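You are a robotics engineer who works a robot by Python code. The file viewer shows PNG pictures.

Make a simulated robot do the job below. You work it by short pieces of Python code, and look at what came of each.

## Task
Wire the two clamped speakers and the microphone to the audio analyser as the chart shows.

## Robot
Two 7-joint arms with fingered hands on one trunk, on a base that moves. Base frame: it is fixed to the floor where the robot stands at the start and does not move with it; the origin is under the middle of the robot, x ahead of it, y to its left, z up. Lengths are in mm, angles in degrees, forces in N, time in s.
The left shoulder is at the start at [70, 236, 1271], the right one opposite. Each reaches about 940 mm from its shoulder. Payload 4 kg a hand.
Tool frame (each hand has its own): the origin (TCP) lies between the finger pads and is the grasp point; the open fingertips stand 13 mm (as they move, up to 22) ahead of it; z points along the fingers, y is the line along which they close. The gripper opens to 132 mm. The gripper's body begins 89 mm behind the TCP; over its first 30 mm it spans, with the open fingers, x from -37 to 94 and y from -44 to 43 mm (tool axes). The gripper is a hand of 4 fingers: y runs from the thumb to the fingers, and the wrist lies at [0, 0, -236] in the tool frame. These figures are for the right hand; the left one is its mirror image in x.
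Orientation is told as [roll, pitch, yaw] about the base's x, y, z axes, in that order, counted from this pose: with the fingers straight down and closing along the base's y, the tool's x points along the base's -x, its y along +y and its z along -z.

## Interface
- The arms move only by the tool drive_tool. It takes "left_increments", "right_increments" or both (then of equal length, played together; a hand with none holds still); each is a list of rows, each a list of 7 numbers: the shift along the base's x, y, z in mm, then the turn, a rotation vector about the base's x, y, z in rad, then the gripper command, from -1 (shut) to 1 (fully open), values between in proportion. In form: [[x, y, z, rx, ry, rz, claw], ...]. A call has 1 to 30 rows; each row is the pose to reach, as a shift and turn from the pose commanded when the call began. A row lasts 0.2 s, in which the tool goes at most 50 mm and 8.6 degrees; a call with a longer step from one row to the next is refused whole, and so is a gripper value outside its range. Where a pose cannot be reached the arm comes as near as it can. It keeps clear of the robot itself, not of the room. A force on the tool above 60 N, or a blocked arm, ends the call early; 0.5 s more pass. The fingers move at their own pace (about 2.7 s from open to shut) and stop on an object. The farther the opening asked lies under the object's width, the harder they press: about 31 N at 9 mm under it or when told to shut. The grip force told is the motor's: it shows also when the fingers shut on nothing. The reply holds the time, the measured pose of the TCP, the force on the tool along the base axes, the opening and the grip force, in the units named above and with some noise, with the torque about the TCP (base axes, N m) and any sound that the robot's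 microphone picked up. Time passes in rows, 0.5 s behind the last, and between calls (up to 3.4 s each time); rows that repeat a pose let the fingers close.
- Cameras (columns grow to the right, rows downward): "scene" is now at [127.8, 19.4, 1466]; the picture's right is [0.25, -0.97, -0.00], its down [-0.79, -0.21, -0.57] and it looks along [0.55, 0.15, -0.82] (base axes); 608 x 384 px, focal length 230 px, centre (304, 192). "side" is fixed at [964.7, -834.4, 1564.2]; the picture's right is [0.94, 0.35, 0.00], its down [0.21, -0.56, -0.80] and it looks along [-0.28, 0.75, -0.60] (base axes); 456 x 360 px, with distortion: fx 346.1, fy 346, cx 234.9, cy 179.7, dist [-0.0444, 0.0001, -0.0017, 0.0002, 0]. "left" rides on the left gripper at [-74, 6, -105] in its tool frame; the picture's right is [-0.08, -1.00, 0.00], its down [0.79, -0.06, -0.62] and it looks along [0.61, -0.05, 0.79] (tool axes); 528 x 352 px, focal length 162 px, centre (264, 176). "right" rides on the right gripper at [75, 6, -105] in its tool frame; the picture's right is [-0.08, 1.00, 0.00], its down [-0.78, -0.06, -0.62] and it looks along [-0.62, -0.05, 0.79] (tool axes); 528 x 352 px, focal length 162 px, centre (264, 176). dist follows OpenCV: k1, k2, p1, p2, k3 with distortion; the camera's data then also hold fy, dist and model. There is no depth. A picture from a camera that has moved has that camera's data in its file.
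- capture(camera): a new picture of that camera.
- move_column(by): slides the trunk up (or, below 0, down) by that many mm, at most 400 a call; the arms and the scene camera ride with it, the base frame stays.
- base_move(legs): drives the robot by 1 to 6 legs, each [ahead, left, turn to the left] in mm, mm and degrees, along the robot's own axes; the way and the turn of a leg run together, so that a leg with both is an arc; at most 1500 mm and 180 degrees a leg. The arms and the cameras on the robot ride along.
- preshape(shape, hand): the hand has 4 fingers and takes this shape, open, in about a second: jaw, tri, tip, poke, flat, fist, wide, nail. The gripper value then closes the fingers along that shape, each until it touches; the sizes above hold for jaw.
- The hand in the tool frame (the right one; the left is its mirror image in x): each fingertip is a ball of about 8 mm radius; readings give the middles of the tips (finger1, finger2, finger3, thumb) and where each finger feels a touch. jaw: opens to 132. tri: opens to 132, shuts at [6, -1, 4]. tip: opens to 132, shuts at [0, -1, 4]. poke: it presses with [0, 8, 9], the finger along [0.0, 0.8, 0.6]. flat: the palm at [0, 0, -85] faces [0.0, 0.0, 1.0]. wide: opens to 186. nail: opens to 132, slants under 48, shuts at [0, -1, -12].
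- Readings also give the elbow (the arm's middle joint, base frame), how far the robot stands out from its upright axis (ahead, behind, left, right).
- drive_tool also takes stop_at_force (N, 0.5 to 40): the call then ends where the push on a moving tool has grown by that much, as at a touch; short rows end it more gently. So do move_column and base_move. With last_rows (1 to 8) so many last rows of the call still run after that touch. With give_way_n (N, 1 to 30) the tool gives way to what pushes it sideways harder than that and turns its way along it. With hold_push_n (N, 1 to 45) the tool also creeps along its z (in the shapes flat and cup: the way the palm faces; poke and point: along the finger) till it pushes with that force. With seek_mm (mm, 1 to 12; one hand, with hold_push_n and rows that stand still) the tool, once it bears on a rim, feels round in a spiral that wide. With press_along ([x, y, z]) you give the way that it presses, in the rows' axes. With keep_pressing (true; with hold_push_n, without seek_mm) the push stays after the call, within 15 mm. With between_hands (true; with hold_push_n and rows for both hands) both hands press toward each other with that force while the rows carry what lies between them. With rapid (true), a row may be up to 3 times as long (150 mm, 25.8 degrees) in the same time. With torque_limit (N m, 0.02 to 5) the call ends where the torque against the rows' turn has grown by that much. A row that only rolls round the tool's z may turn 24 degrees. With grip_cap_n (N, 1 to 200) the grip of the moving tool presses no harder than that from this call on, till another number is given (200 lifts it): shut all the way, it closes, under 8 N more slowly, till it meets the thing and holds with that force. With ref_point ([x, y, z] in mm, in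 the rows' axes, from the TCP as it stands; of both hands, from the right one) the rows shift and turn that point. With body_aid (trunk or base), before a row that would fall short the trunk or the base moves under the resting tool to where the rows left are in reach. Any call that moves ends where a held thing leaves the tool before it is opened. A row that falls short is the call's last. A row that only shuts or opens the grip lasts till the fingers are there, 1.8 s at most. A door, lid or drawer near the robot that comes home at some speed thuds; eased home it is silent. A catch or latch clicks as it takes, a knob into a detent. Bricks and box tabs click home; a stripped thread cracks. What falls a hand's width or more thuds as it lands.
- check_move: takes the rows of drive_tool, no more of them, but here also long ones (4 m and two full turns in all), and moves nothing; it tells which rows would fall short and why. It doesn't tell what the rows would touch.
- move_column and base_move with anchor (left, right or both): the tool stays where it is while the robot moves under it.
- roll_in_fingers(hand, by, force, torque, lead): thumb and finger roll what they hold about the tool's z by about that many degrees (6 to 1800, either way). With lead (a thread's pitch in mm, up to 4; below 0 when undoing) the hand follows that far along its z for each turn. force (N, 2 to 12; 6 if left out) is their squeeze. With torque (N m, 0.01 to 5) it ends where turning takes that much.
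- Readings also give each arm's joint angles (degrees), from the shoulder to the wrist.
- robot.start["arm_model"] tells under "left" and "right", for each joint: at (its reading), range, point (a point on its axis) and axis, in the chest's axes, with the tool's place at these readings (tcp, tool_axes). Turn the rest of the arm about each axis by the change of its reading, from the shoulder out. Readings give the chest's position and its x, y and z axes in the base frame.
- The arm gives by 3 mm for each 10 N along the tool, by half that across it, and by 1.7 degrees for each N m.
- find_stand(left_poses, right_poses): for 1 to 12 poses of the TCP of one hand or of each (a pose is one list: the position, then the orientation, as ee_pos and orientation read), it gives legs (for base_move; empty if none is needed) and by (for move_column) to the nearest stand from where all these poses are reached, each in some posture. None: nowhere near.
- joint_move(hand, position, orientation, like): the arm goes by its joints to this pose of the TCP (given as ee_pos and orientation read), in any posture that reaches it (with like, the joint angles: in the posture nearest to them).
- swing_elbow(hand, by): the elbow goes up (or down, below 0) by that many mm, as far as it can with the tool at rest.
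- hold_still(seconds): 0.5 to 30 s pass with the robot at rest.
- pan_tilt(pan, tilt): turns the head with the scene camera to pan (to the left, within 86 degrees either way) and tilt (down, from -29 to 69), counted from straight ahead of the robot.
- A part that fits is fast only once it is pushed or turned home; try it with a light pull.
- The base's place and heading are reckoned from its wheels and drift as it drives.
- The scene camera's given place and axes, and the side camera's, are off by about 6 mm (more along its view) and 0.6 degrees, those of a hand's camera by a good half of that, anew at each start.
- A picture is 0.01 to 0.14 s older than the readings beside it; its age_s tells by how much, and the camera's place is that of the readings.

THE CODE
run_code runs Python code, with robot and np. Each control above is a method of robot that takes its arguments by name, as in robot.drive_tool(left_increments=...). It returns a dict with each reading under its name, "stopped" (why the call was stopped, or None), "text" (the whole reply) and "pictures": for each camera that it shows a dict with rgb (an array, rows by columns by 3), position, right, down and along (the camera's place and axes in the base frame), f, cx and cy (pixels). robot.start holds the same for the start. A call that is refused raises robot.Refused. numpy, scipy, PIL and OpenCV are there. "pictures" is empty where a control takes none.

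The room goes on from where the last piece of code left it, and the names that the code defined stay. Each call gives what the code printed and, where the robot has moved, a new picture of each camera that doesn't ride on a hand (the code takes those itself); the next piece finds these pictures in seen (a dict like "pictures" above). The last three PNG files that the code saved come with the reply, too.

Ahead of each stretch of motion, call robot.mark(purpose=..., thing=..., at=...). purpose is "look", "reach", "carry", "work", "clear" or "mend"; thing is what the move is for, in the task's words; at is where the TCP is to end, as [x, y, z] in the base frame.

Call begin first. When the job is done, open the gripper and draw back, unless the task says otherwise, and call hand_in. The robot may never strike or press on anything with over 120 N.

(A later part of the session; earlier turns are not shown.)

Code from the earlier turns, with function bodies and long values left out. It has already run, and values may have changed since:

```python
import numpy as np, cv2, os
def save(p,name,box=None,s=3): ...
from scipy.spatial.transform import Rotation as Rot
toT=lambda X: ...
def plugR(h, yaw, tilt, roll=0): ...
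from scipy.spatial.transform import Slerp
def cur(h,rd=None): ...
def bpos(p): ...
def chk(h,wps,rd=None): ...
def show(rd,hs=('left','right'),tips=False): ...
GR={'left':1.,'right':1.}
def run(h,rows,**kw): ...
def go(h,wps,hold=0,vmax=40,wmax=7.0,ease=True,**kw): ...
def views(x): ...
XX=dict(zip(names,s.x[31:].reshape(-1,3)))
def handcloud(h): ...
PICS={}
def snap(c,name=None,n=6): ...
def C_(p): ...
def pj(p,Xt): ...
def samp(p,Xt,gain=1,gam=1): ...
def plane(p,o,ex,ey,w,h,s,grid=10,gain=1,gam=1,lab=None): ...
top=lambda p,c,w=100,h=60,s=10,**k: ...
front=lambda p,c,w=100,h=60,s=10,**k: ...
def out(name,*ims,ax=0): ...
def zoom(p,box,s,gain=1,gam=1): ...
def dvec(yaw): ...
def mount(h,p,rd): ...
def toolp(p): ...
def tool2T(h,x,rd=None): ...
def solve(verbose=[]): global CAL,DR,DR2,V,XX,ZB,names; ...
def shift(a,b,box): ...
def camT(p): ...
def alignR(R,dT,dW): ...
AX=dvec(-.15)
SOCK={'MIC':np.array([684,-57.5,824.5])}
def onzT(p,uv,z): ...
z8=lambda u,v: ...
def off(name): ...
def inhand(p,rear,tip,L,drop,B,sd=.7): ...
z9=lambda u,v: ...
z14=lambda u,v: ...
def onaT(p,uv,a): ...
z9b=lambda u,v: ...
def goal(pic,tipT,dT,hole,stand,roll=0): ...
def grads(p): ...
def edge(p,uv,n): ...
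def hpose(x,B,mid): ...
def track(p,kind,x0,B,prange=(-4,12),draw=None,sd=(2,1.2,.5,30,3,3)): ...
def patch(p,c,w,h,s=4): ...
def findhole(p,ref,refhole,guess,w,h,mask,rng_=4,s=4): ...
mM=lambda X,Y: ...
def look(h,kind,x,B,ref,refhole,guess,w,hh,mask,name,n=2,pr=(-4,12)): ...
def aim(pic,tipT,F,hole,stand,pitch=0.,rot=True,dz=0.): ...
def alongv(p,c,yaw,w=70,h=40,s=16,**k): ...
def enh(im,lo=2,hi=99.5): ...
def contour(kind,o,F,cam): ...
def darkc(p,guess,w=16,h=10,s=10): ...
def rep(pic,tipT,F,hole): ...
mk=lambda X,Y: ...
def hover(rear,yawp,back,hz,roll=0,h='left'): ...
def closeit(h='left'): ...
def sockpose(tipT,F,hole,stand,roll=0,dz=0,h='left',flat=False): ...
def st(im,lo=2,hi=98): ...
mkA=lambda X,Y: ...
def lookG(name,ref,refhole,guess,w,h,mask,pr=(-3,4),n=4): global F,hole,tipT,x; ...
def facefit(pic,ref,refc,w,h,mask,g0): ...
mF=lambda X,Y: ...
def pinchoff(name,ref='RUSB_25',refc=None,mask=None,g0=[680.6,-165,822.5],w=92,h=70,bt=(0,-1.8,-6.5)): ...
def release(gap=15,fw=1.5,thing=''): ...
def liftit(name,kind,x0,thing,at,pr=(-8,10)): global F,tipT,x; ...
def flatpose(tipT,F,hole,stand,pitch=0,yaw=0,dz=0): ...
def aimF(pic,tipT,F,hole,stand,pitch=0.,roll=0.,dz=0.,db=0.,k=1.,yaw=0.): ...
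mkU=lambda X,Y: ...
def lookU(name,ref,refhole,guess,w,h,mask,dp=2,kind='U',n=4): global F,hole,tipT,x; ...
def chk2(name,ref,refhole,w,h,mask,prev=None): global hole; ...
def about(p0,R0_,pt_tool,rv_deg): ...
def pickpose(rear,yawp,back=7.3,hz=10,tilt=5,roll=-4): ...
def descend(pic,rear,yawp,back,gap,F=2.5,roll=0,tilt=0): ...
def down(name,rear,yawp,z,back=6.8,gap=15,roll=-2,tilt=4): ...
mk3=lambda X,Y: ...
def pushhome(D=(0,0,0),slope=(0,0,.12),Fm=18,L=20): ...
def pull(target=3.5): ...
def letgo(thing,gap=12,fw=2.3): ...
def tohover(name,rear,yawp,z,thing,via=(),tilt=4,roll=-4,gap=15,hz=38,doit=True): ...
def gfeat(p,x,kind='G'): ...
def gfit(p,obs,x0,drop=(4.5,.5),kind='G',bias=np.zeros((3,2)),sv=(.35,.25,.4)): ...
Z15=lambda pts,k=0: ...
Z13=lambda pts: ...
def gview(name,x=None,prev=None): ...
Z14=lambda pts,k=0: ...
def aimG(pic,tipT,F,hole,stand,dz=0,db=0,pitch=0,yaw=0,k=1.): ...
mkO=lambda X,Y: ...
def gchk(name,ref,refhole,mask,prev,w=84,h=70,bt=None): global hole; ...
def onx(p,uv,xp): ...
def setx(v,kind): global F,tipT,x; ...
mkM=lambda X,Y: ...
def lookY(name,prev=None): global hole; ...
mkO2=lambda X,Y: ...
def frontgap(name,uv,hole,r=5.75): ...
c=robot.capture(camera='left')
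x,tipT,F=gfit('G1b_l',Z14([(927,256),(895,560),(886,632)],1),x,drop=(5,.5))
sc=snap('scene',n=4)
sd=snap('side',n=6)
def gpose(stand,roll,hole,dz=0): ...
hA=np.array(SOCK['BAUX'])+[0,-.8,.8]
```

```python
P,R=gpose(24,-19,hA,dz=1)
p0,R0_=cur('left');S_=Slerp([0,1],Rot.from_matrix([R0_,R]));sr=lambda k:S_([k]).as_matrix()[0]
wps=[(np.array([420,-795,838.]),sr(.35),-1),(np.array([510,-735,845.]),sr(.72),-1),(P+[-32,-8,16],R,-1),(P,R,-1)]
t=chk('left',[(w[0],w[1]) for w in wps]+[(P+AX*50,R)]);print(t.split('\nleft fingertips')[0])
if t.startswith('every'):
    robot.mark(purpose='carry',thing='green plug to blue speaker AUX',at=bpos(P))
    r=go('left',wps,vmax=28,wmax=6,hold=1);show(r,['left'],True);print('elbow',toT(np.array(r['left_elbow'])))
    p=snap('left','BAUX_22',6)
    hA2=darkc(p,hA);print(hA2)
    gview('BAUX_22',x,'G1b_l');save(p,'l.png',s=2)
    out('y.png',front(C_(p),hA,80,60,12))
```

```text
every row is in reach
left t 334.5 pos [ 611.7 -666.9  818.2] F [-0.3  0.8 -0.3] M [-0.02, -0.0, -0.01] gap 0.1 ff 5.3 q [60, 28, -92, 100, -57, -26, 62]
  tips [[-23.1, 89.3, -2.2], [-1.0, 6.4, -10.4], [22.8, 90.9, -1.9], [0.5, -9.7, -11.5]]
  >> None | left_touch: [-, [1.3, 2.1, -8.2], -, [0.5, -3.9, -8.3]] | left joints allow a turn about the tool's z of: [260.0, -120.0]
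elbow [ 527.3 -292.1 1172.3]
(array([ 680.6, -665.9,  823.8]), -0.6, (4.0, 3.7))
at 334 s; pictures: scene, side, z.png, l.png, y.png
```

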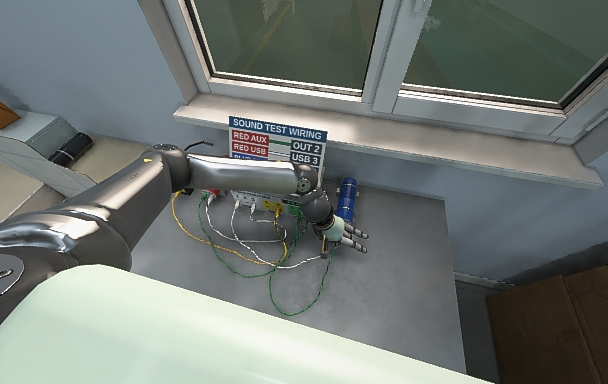

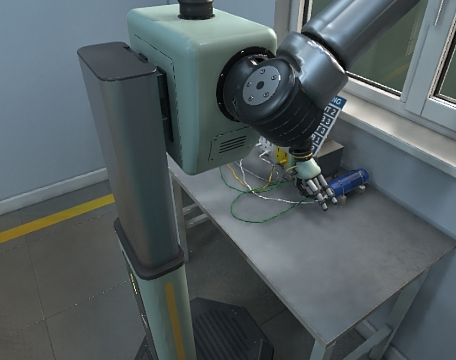

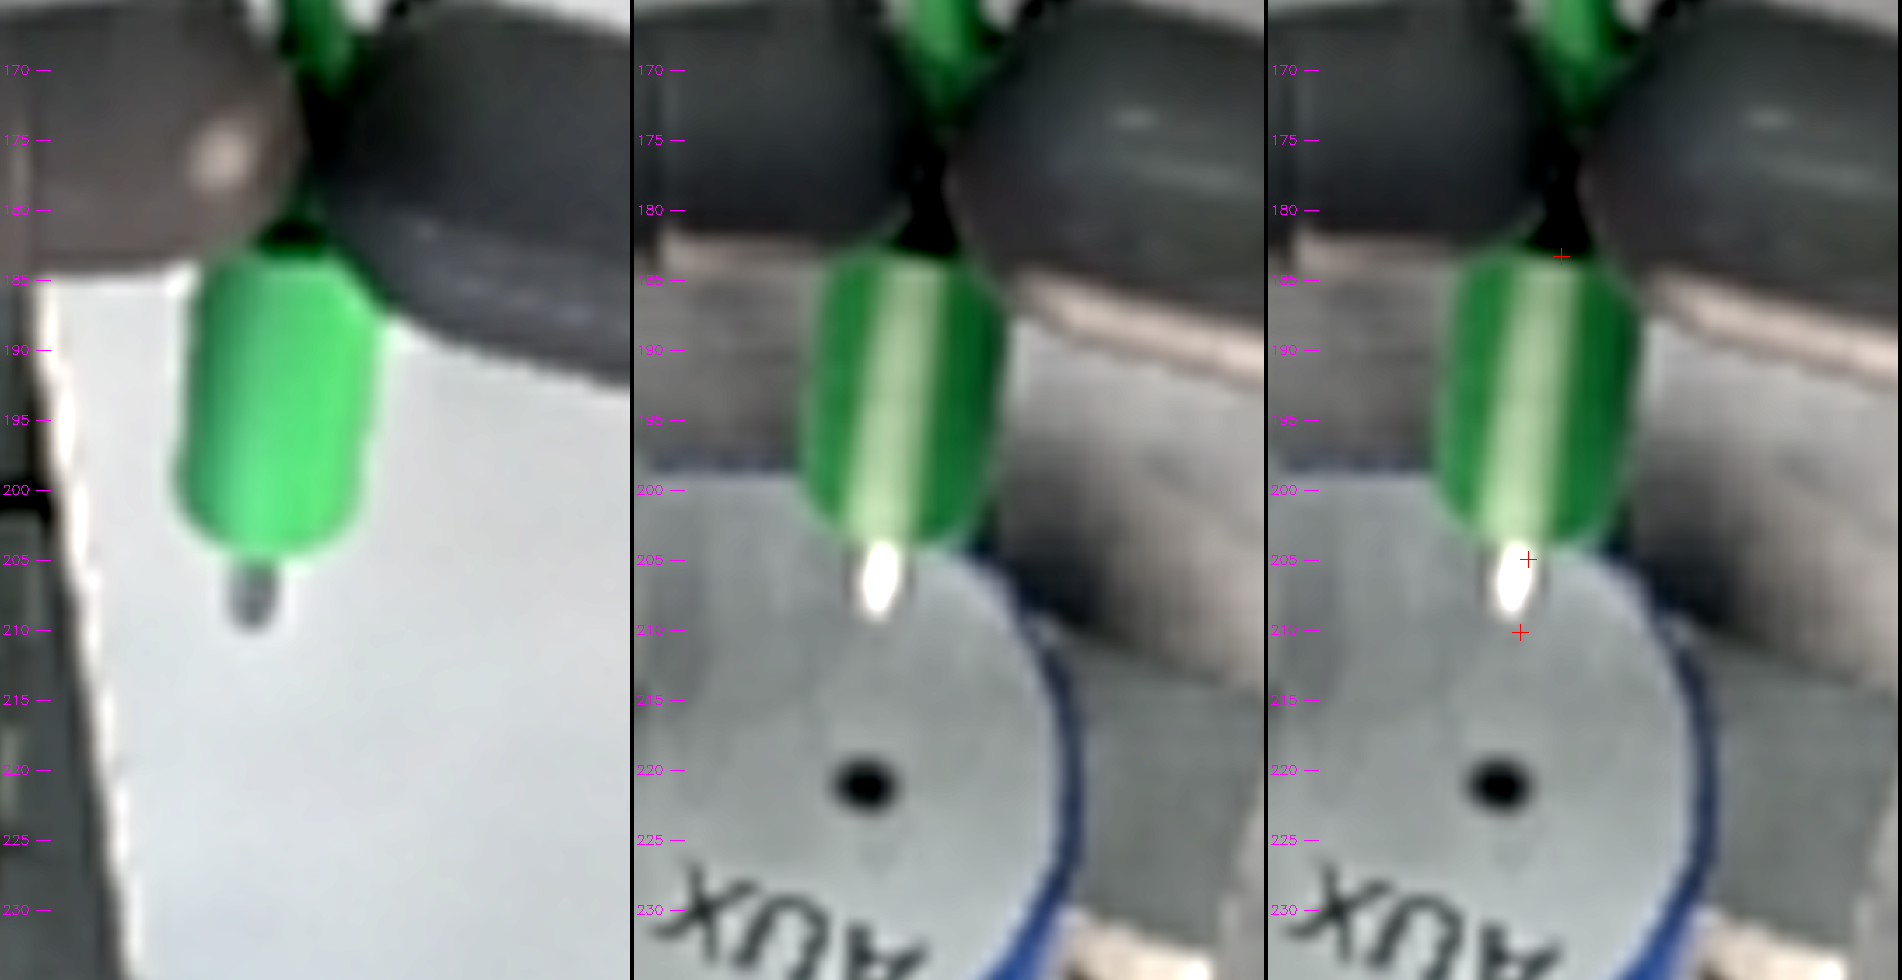

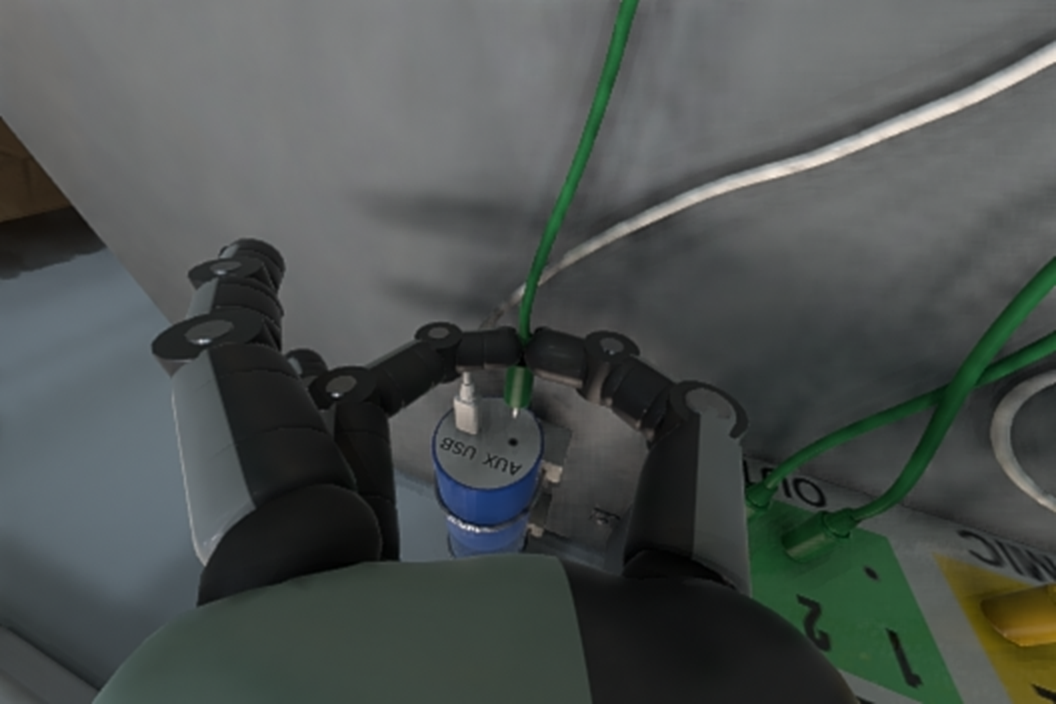

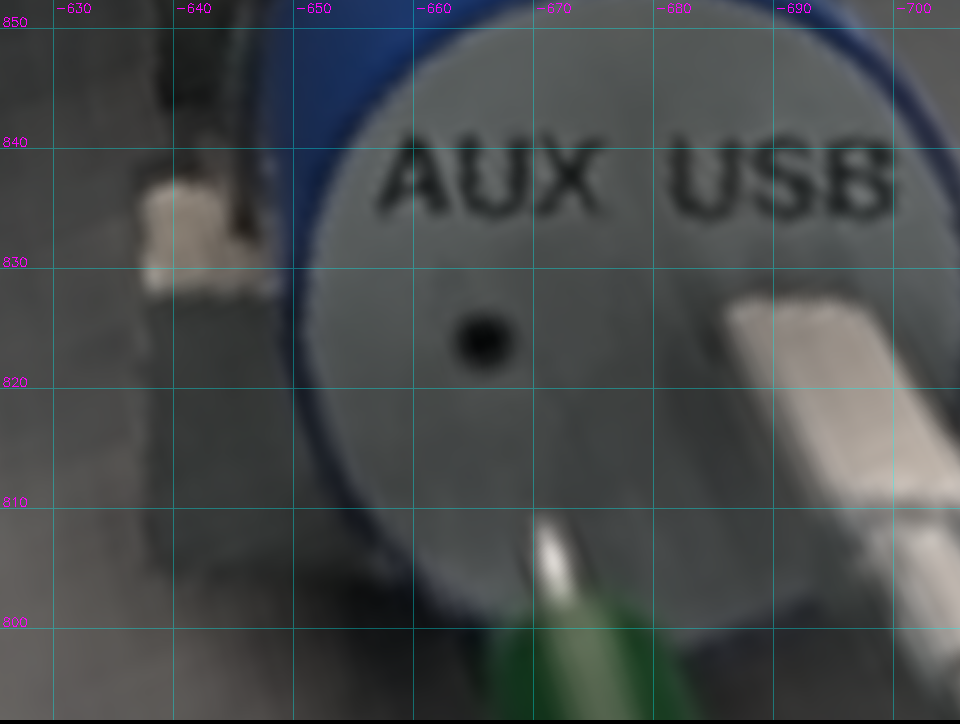

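```python
import linecache
x,tipT,F=gfit('BAUX_22',Z14([(924,257),(888,550),(877,621)],1),x,drop=(5.1,.5));print(tipT)
hA=hA2[0].copy();hole=hA.copy();rep('BAUX_22',tipT,F,hole)
P,R=aimG('BAUX_22',tipT,F,hole,5,pitch=0.3,yaw=-.2,dz=.3)
r=go('left',[(P,R,-1)],vmax=8,wmax=3,hold=1);show(r,['left'])
mkB=lambda X,Y:(np.hypot(X-13,Y)<34)&((Y>5)|((X<-7)&(Y>-6)))
gchk('BAUX_4','BAUX_22',hA,mkB,'BAUX_22');print(darkc('BAUX_4',hole,6,6))
```

```text
gfit [-6.0, -0.8, 5.1, -5.3, -1.0, 0.0] res [0.1, -0.3, 0.2, -0.1, 0.3, -0.3, 0.0]
[45.8  0.1 -2.6]
BAUX_22 tip-hole [-25.49, 0.47, 2.4] yaw -1.3 pitch -0.7 roll -18.7
shift [20.64, -1.34, -2.89] turn [-0.0, -1.0, 1.1] tool pitch 5.0 yaw 2.3
left t 336.1 pos [ 633.3 -668.4  814.6] F [-0.5  0.6 -1.2] M [0.02, -0.01, 0.01] gap 0.1 ff 4.7 q [59, 27, -92, 97, -55, -26, 60]
  >> None | left_touch: [-, [0.2, 2.1, -7.9], -, [1.5, -4.2, -8.1]] | left joints allow a turn about the tool's z of: [260.0, -130.0]
[ 680.6 -667.6  822.3] 0.88 pinch-hole [-52.4, 1.1, -0.7]
BAUX_4 tip-hole [-6.33, 1.17, -0.22] yaw 0.2 pitch 0.6 roll -18.7
(array([ 680.6, -667.6,  822. ]), 0.0, (3.9, 3.6))
at 336 s; pictures: scene, side, z.png
```

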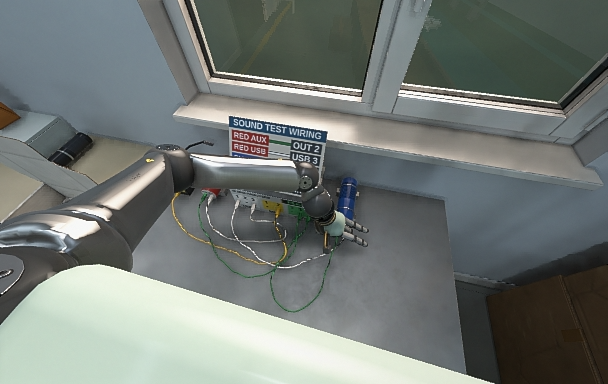

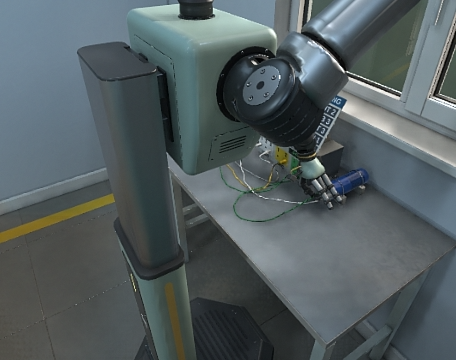

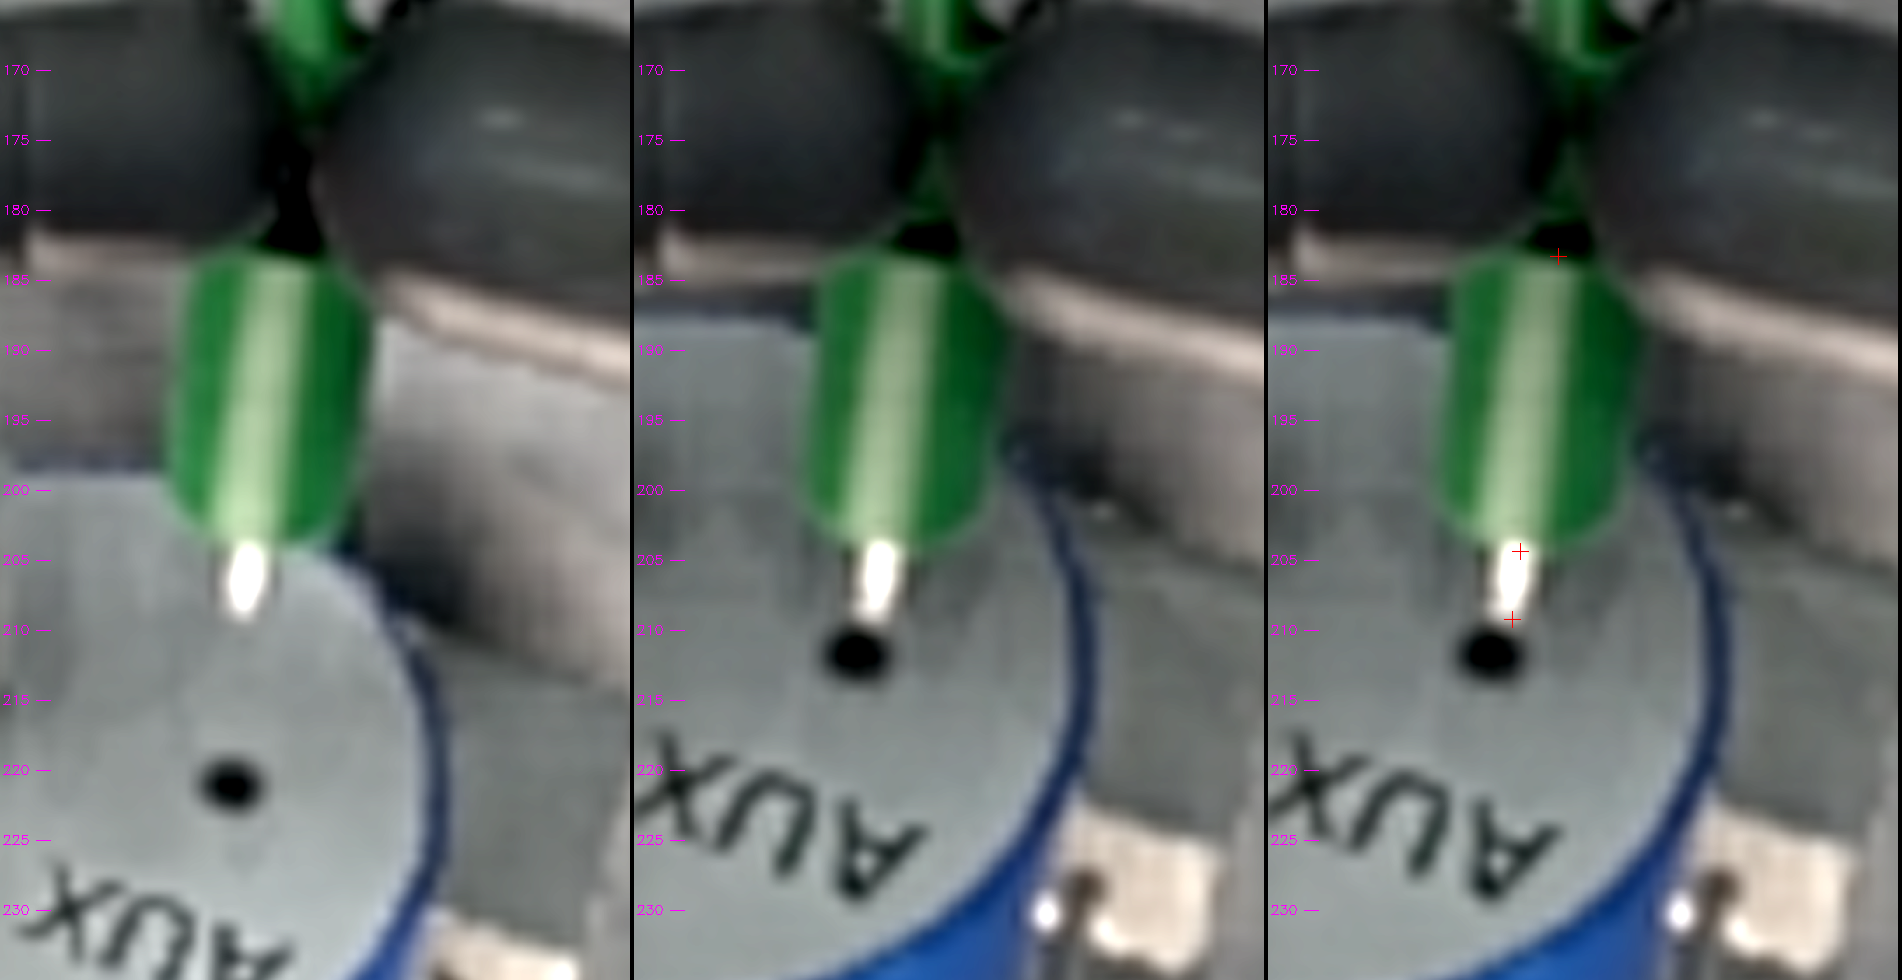

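```python
p0,R0_=cur('left')
robot.mark(purpose='work',thing='green plug into blue speaker AUX',at=bpos(p0+AX*20))
rows=[(p0+np.array([0,-1.15,.2])+AX*s,R0_,-1) for s in (1.3,2.7,4,5.3,6.6,8,9.5,11.5,13.5)]
r=run('left',rows,stop_at_force=2.5);show(r,['left'],True)
gchk('BAUX_1','BAUX_22',hA,mkB,'BAUX_4')
```

```text
left t 338.3 pos [ 640.4 -669.7  815.7] F [-0.4  0.3 -0.7] M [-0.04, -0.05, -0.02] gap 0.1 ff 5.0 q [60, 26, -91, 95, -56, -25, 60]
  tips [[-23.0, 91.9, -4.5], [-1.0, 6.4, -10.4], [23.9, 91.0, -3.1], [0.5, -9.7, -11.5]]
  >> stopped in row 9 (left hand): the force on the tool changed by as much as was asked; the commanded pose now lies on the row's line, as far along as the tool got | left_touch: [-, [1.0, 2.2, -8.6], -, [1.2, -4.5, -8.5]] | left joints allow a turn about the tool's z of: [260.0, -130.0] | stopped in row 9 (left hand): the force on the tool changed by as much as was asked; the commanded pose now lies on the row's line, as far along as the tool got
[ 680.6 -666.5  822.9] 0.9 pinch-hole [-42.0, -0.6, -0.3]
BAUX_1 tip-hole [4.02, -0.57, 0.09] yaw 0.2 pitch 0.5 roll -18.6
at 338 s; pictures: scene, side, z.png
```

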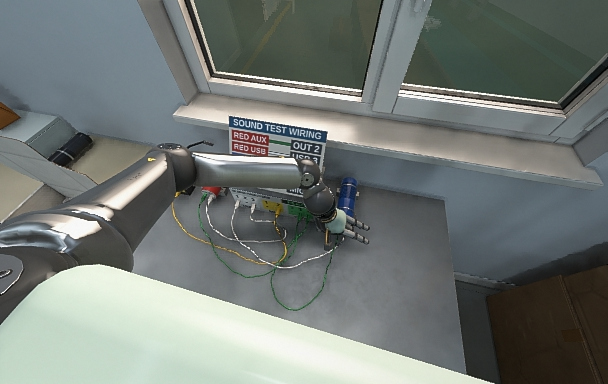

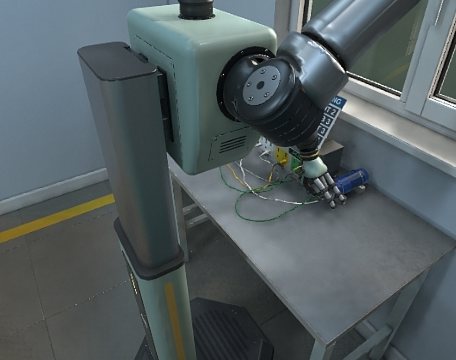

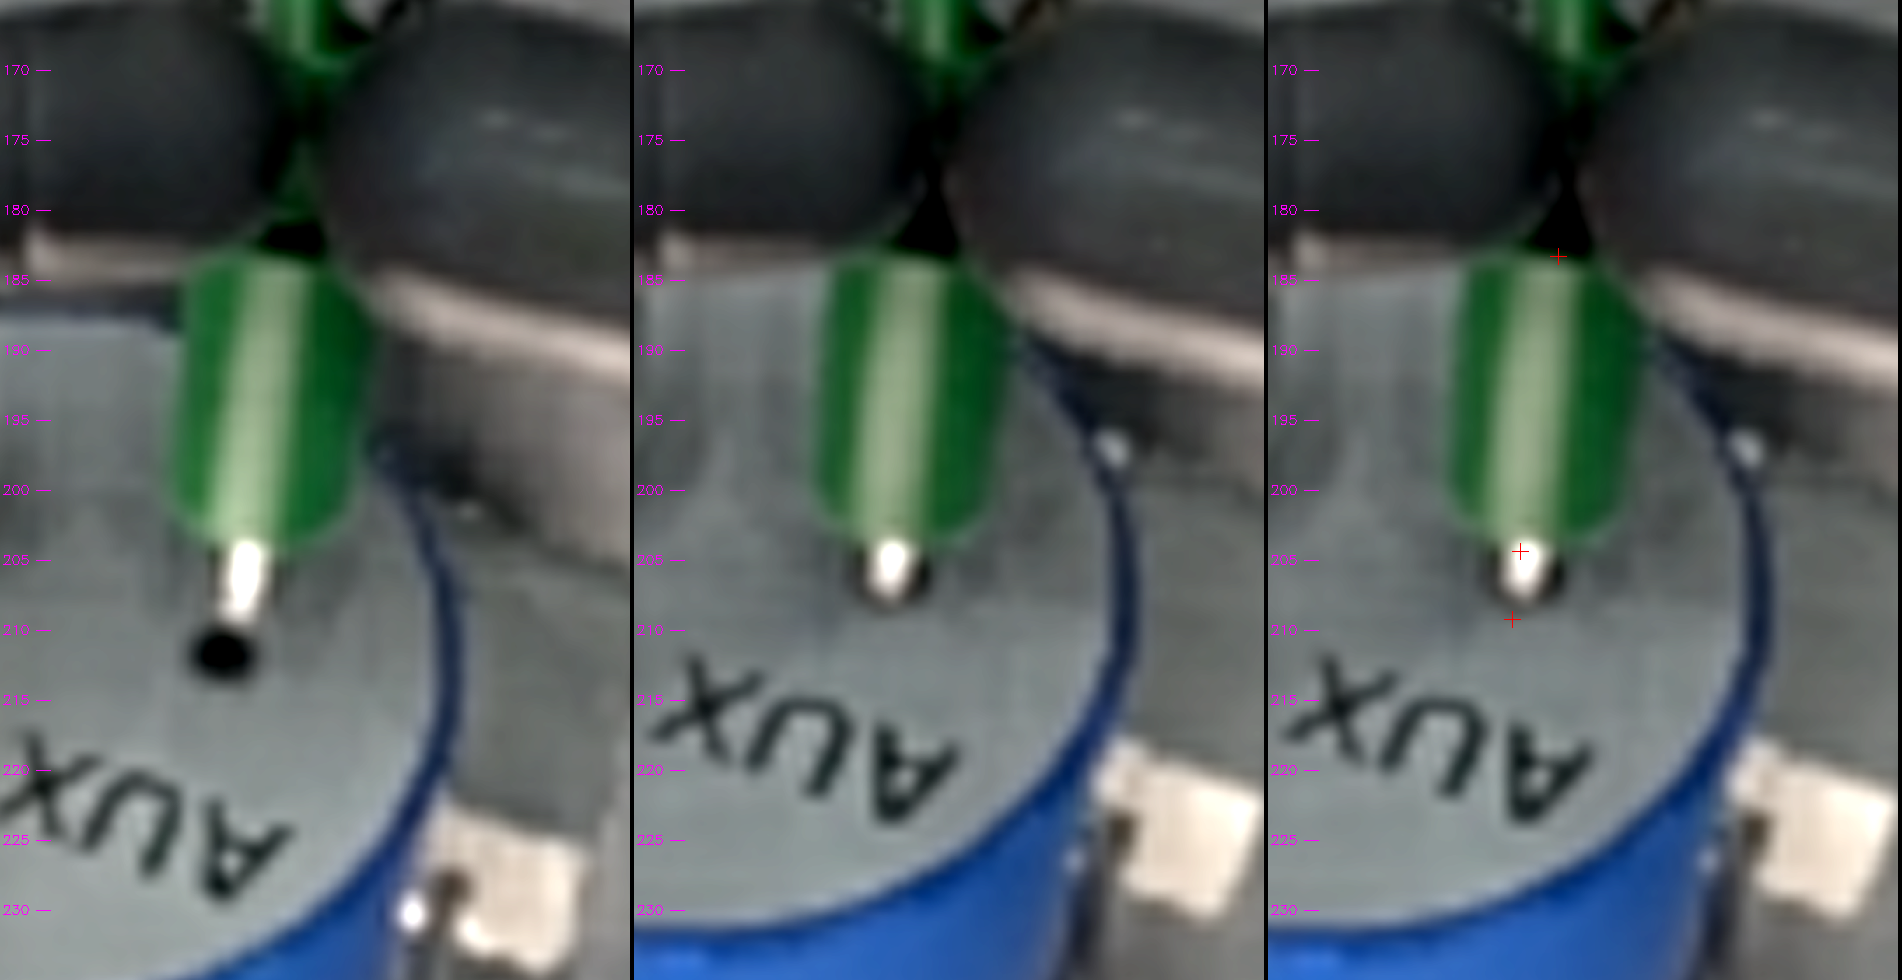

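```python
r=pushhome(D=(0,.5,1.2),slope=(0,0,.13),L=24);show(r,['left'],True)
gchk('BAUX_h','BAUX_22',hA,mkB,'BAUX_1')
if 'snap' in r['text'] and toT(np.array(r['left_force']))[0]<2.5:
    r=pull(3);gchk('BAUX_p','BAUX_22',hA,mkB,'BAUX_h')
```

```text
left t 341.3 pos [ 650.7 -670.   816. ] F [-3.1  0.9 -1.8] M [-0.0, 0.05, -0.02] gap 0.1 ff 21.8 q [60, 25, -90, 93, -57, -23, 59]
  >> stopped in row 12 (left hand): the force on the tool changed by as much as was asked; the commanded pose now lies on the row's line, as far along as the tool got | left_touch: [-, [1.9, 1.8, -6.6], -, [2.6, -4.1, -5.8]] | left joints allow a turn about the tool's z of: [260.0, -140.0] | heard: snap | stopped in row 12 (left hand): the force on the tool changed by as much as was asked; the commanded pose now lies on the row's line, as far along as the tool got
left t 341.3 pos [ 650.7 -670.   816. ] F [-3.1  0.9 -1.8] M [-0.0, 0.05, -0.02] gap 0.1 ff 21.8 q [60, 25, -90, 93, -57, -23, 59]
  tips [[-23.3, 83.2, 1.3], [-1.0, 6.4, -10.4], [23.5, 87.8, -1.2], [0.5, -9.7, -11.5]]
  >> stopped in row 12 (left hand): the force on the tool changed by as much as was asked; the commanded pose now lies on the row's line, as far along as the tool got | left_touch: [-, [1.9, 1.8, -6.6], -, [2.6, -4.1, -5.8]] | left joints allow a turn about the tool's z of: [260.0, -140.0] | heard: snap | stopped in row 12 (left hand): the force on the tool changed by as much as was asked; the commanded pose now lies on the row's line, as far along as the tool got
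[ 680.6 -666.6  822.1] 0.77 pinch-hole [-33.2, -0.3, 1.0]
BAUX_h tip-hole [12.83, -0.67, 0.68] yaw -0.3 pitch -0.5 roll -18.5
left t 342.2 pos [ 651.7 -670.3  816.9] F [ 3.1 -0.1 -1.5] M [-0.0, 0.07, -0.03] gap 0.1 ff 22.5 q [60, 26, -90, 94, -56, -24, 59]
  >> None | left_touch: [-, [1.9, 2.1, -5.9], -, [1.6, -4.5, -5.0]] | left joints allow a turn about the tool's z of: [260.0, -140.0]
[ 680.6 -664.7  822.9] 0.79 pinch-hole [-32.2, -0.3, 1.2]
BAUX_p tip-hole [13.86, -0.24, 1.41] yaw 0.2 pitch 0.3 roll -18.5
at 342 s; pictures: scene, side, z.png
```

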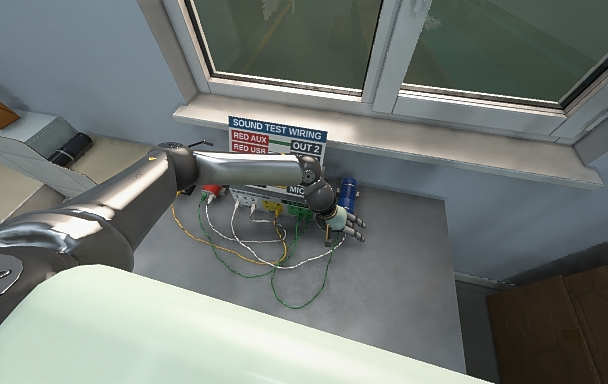

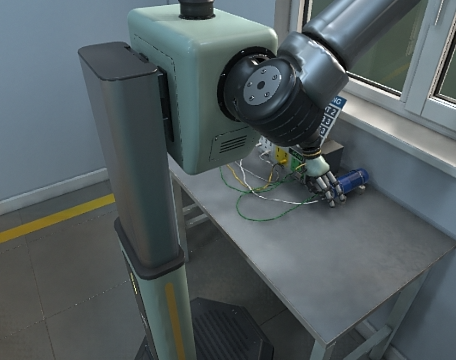

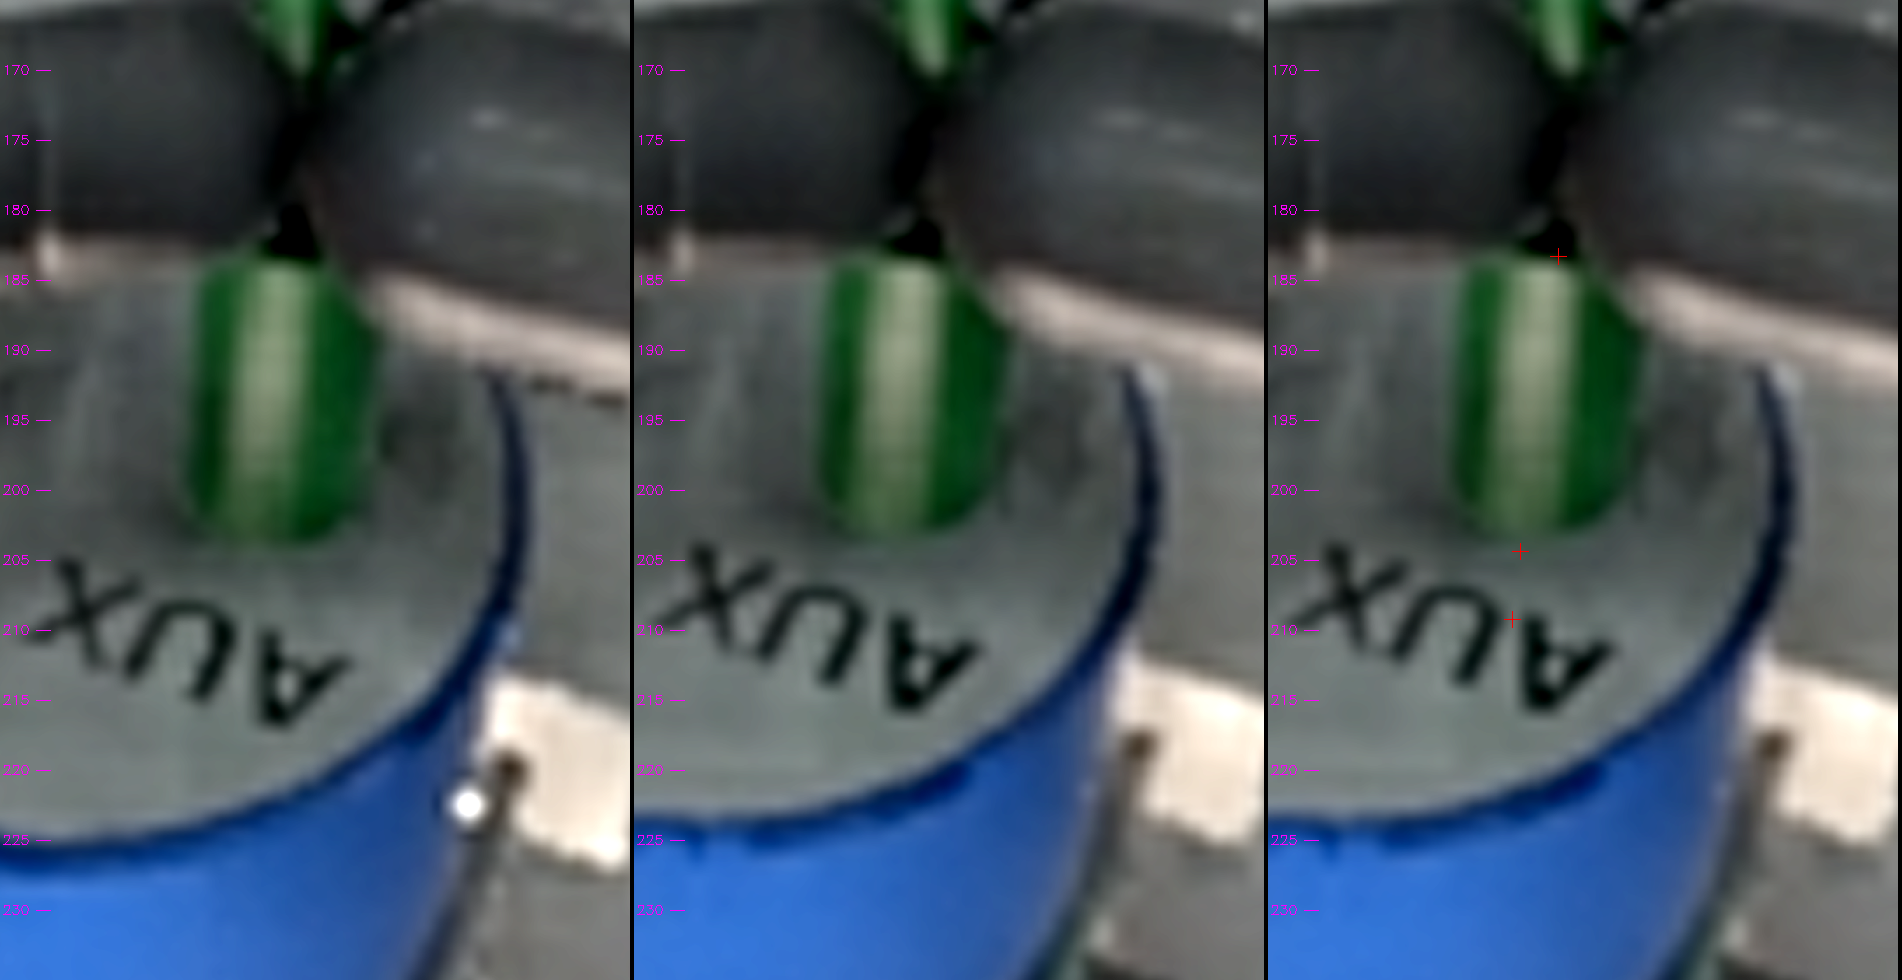

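```python
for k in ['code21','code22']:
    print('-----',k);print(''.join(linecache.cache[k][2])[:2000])
for k in XX:
    if 'chart' in k.lower() or 'foot' in k.lower() or 'stand' in k.lower(): print(k,toT(XX[k]))
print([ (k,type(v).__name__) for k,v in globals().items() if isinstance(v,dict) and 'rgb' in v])
S0=robot.start['pictures']
print(S0.keys())
save(S0['side'],'a.png',(200,60,400,240),8)
save(S0['scene'],'b.png',None,3)
sc=snap('scene','sc12',8)
out('c.png',top(C_(sc),(540,-380,783),760,400,2.5,grid=20))
```

```text
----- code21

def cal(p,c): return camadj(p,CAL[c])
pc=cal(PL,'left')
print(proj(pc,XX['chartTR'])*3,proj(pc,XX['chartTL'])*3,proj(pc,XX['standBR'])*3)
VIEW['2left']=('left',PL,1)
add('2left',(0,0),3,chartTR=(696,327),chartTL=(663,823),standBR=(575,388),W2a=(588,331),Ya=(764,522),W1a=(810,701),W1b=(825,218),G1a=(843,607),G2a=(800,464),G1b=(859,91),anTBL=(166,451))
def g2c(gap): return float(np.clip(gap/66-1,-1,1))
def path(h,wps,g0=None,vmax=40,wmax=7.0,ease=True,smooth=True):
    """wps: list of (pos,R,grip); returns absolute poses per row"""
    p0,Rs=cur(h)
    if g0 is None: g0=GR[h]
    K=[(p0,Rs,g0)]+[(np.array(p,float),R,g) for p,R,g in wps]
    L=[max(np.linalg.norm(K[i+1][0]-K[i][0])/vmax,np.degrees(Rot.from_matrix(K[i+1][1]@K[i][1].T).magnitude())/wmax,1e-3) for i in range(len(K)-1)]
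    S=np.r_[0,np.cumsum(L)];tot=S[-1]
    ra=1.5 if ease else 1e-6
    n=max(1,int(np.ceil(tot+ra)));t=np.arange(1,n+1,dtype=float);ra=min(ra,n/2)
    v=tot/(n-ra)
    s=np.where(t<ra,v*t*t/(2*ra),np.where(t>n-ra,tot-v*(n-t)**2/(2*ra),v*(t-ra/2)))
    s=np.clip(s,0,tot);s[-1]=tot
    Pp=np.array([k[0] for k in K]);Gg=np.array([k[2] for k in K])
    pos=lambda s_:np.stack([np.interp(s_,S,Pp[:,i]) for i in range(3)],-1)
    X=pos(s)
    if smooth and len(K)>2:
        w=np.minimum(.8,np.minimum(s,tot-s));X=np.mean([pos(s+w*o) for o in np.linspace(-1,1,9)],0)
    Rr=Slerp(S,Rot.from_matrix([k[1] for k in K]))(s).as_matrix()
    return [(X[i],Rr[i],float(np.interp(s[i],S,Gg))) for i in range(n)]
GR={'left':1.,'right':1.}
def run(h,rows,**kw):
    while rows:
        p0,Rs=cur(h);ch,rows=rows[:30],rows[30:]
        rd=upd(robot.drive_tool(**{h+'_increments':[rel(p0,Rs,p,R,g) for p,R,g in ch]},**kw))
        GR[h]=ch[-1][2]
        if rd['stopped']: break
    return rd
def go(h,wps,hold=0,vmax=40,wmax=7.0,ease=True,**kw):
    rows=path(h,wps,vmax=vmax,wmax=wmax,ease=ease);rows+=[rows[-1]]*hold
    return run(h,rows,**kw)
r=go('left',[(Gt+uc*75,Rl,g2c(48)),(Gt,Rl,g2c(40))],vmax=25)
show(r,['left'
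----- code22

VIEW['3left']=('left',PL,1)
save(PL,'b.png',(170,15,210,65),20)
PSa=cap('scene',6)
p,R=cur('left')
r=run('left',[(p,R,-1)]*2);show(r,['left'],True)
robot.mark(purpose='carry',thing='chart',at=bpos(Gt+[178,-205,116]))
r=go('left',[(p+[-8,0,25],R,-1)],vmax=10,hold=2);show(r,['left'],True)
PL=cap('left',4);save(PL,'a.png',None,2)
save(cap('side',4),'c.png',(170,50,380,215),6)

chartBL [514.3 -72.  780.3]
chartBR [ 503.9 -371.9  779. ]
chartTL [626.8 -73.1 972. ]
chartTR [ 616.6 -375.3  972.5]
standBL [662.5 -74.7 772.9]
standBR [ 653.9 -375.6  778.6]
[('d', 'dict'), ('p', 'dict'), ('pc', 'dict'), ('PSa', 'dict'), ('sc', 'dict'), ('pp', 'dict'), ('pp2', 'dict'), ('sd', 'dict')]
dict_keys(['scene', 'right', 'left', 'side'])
at 342 s; pictures: a.png, b.png, c.png
```

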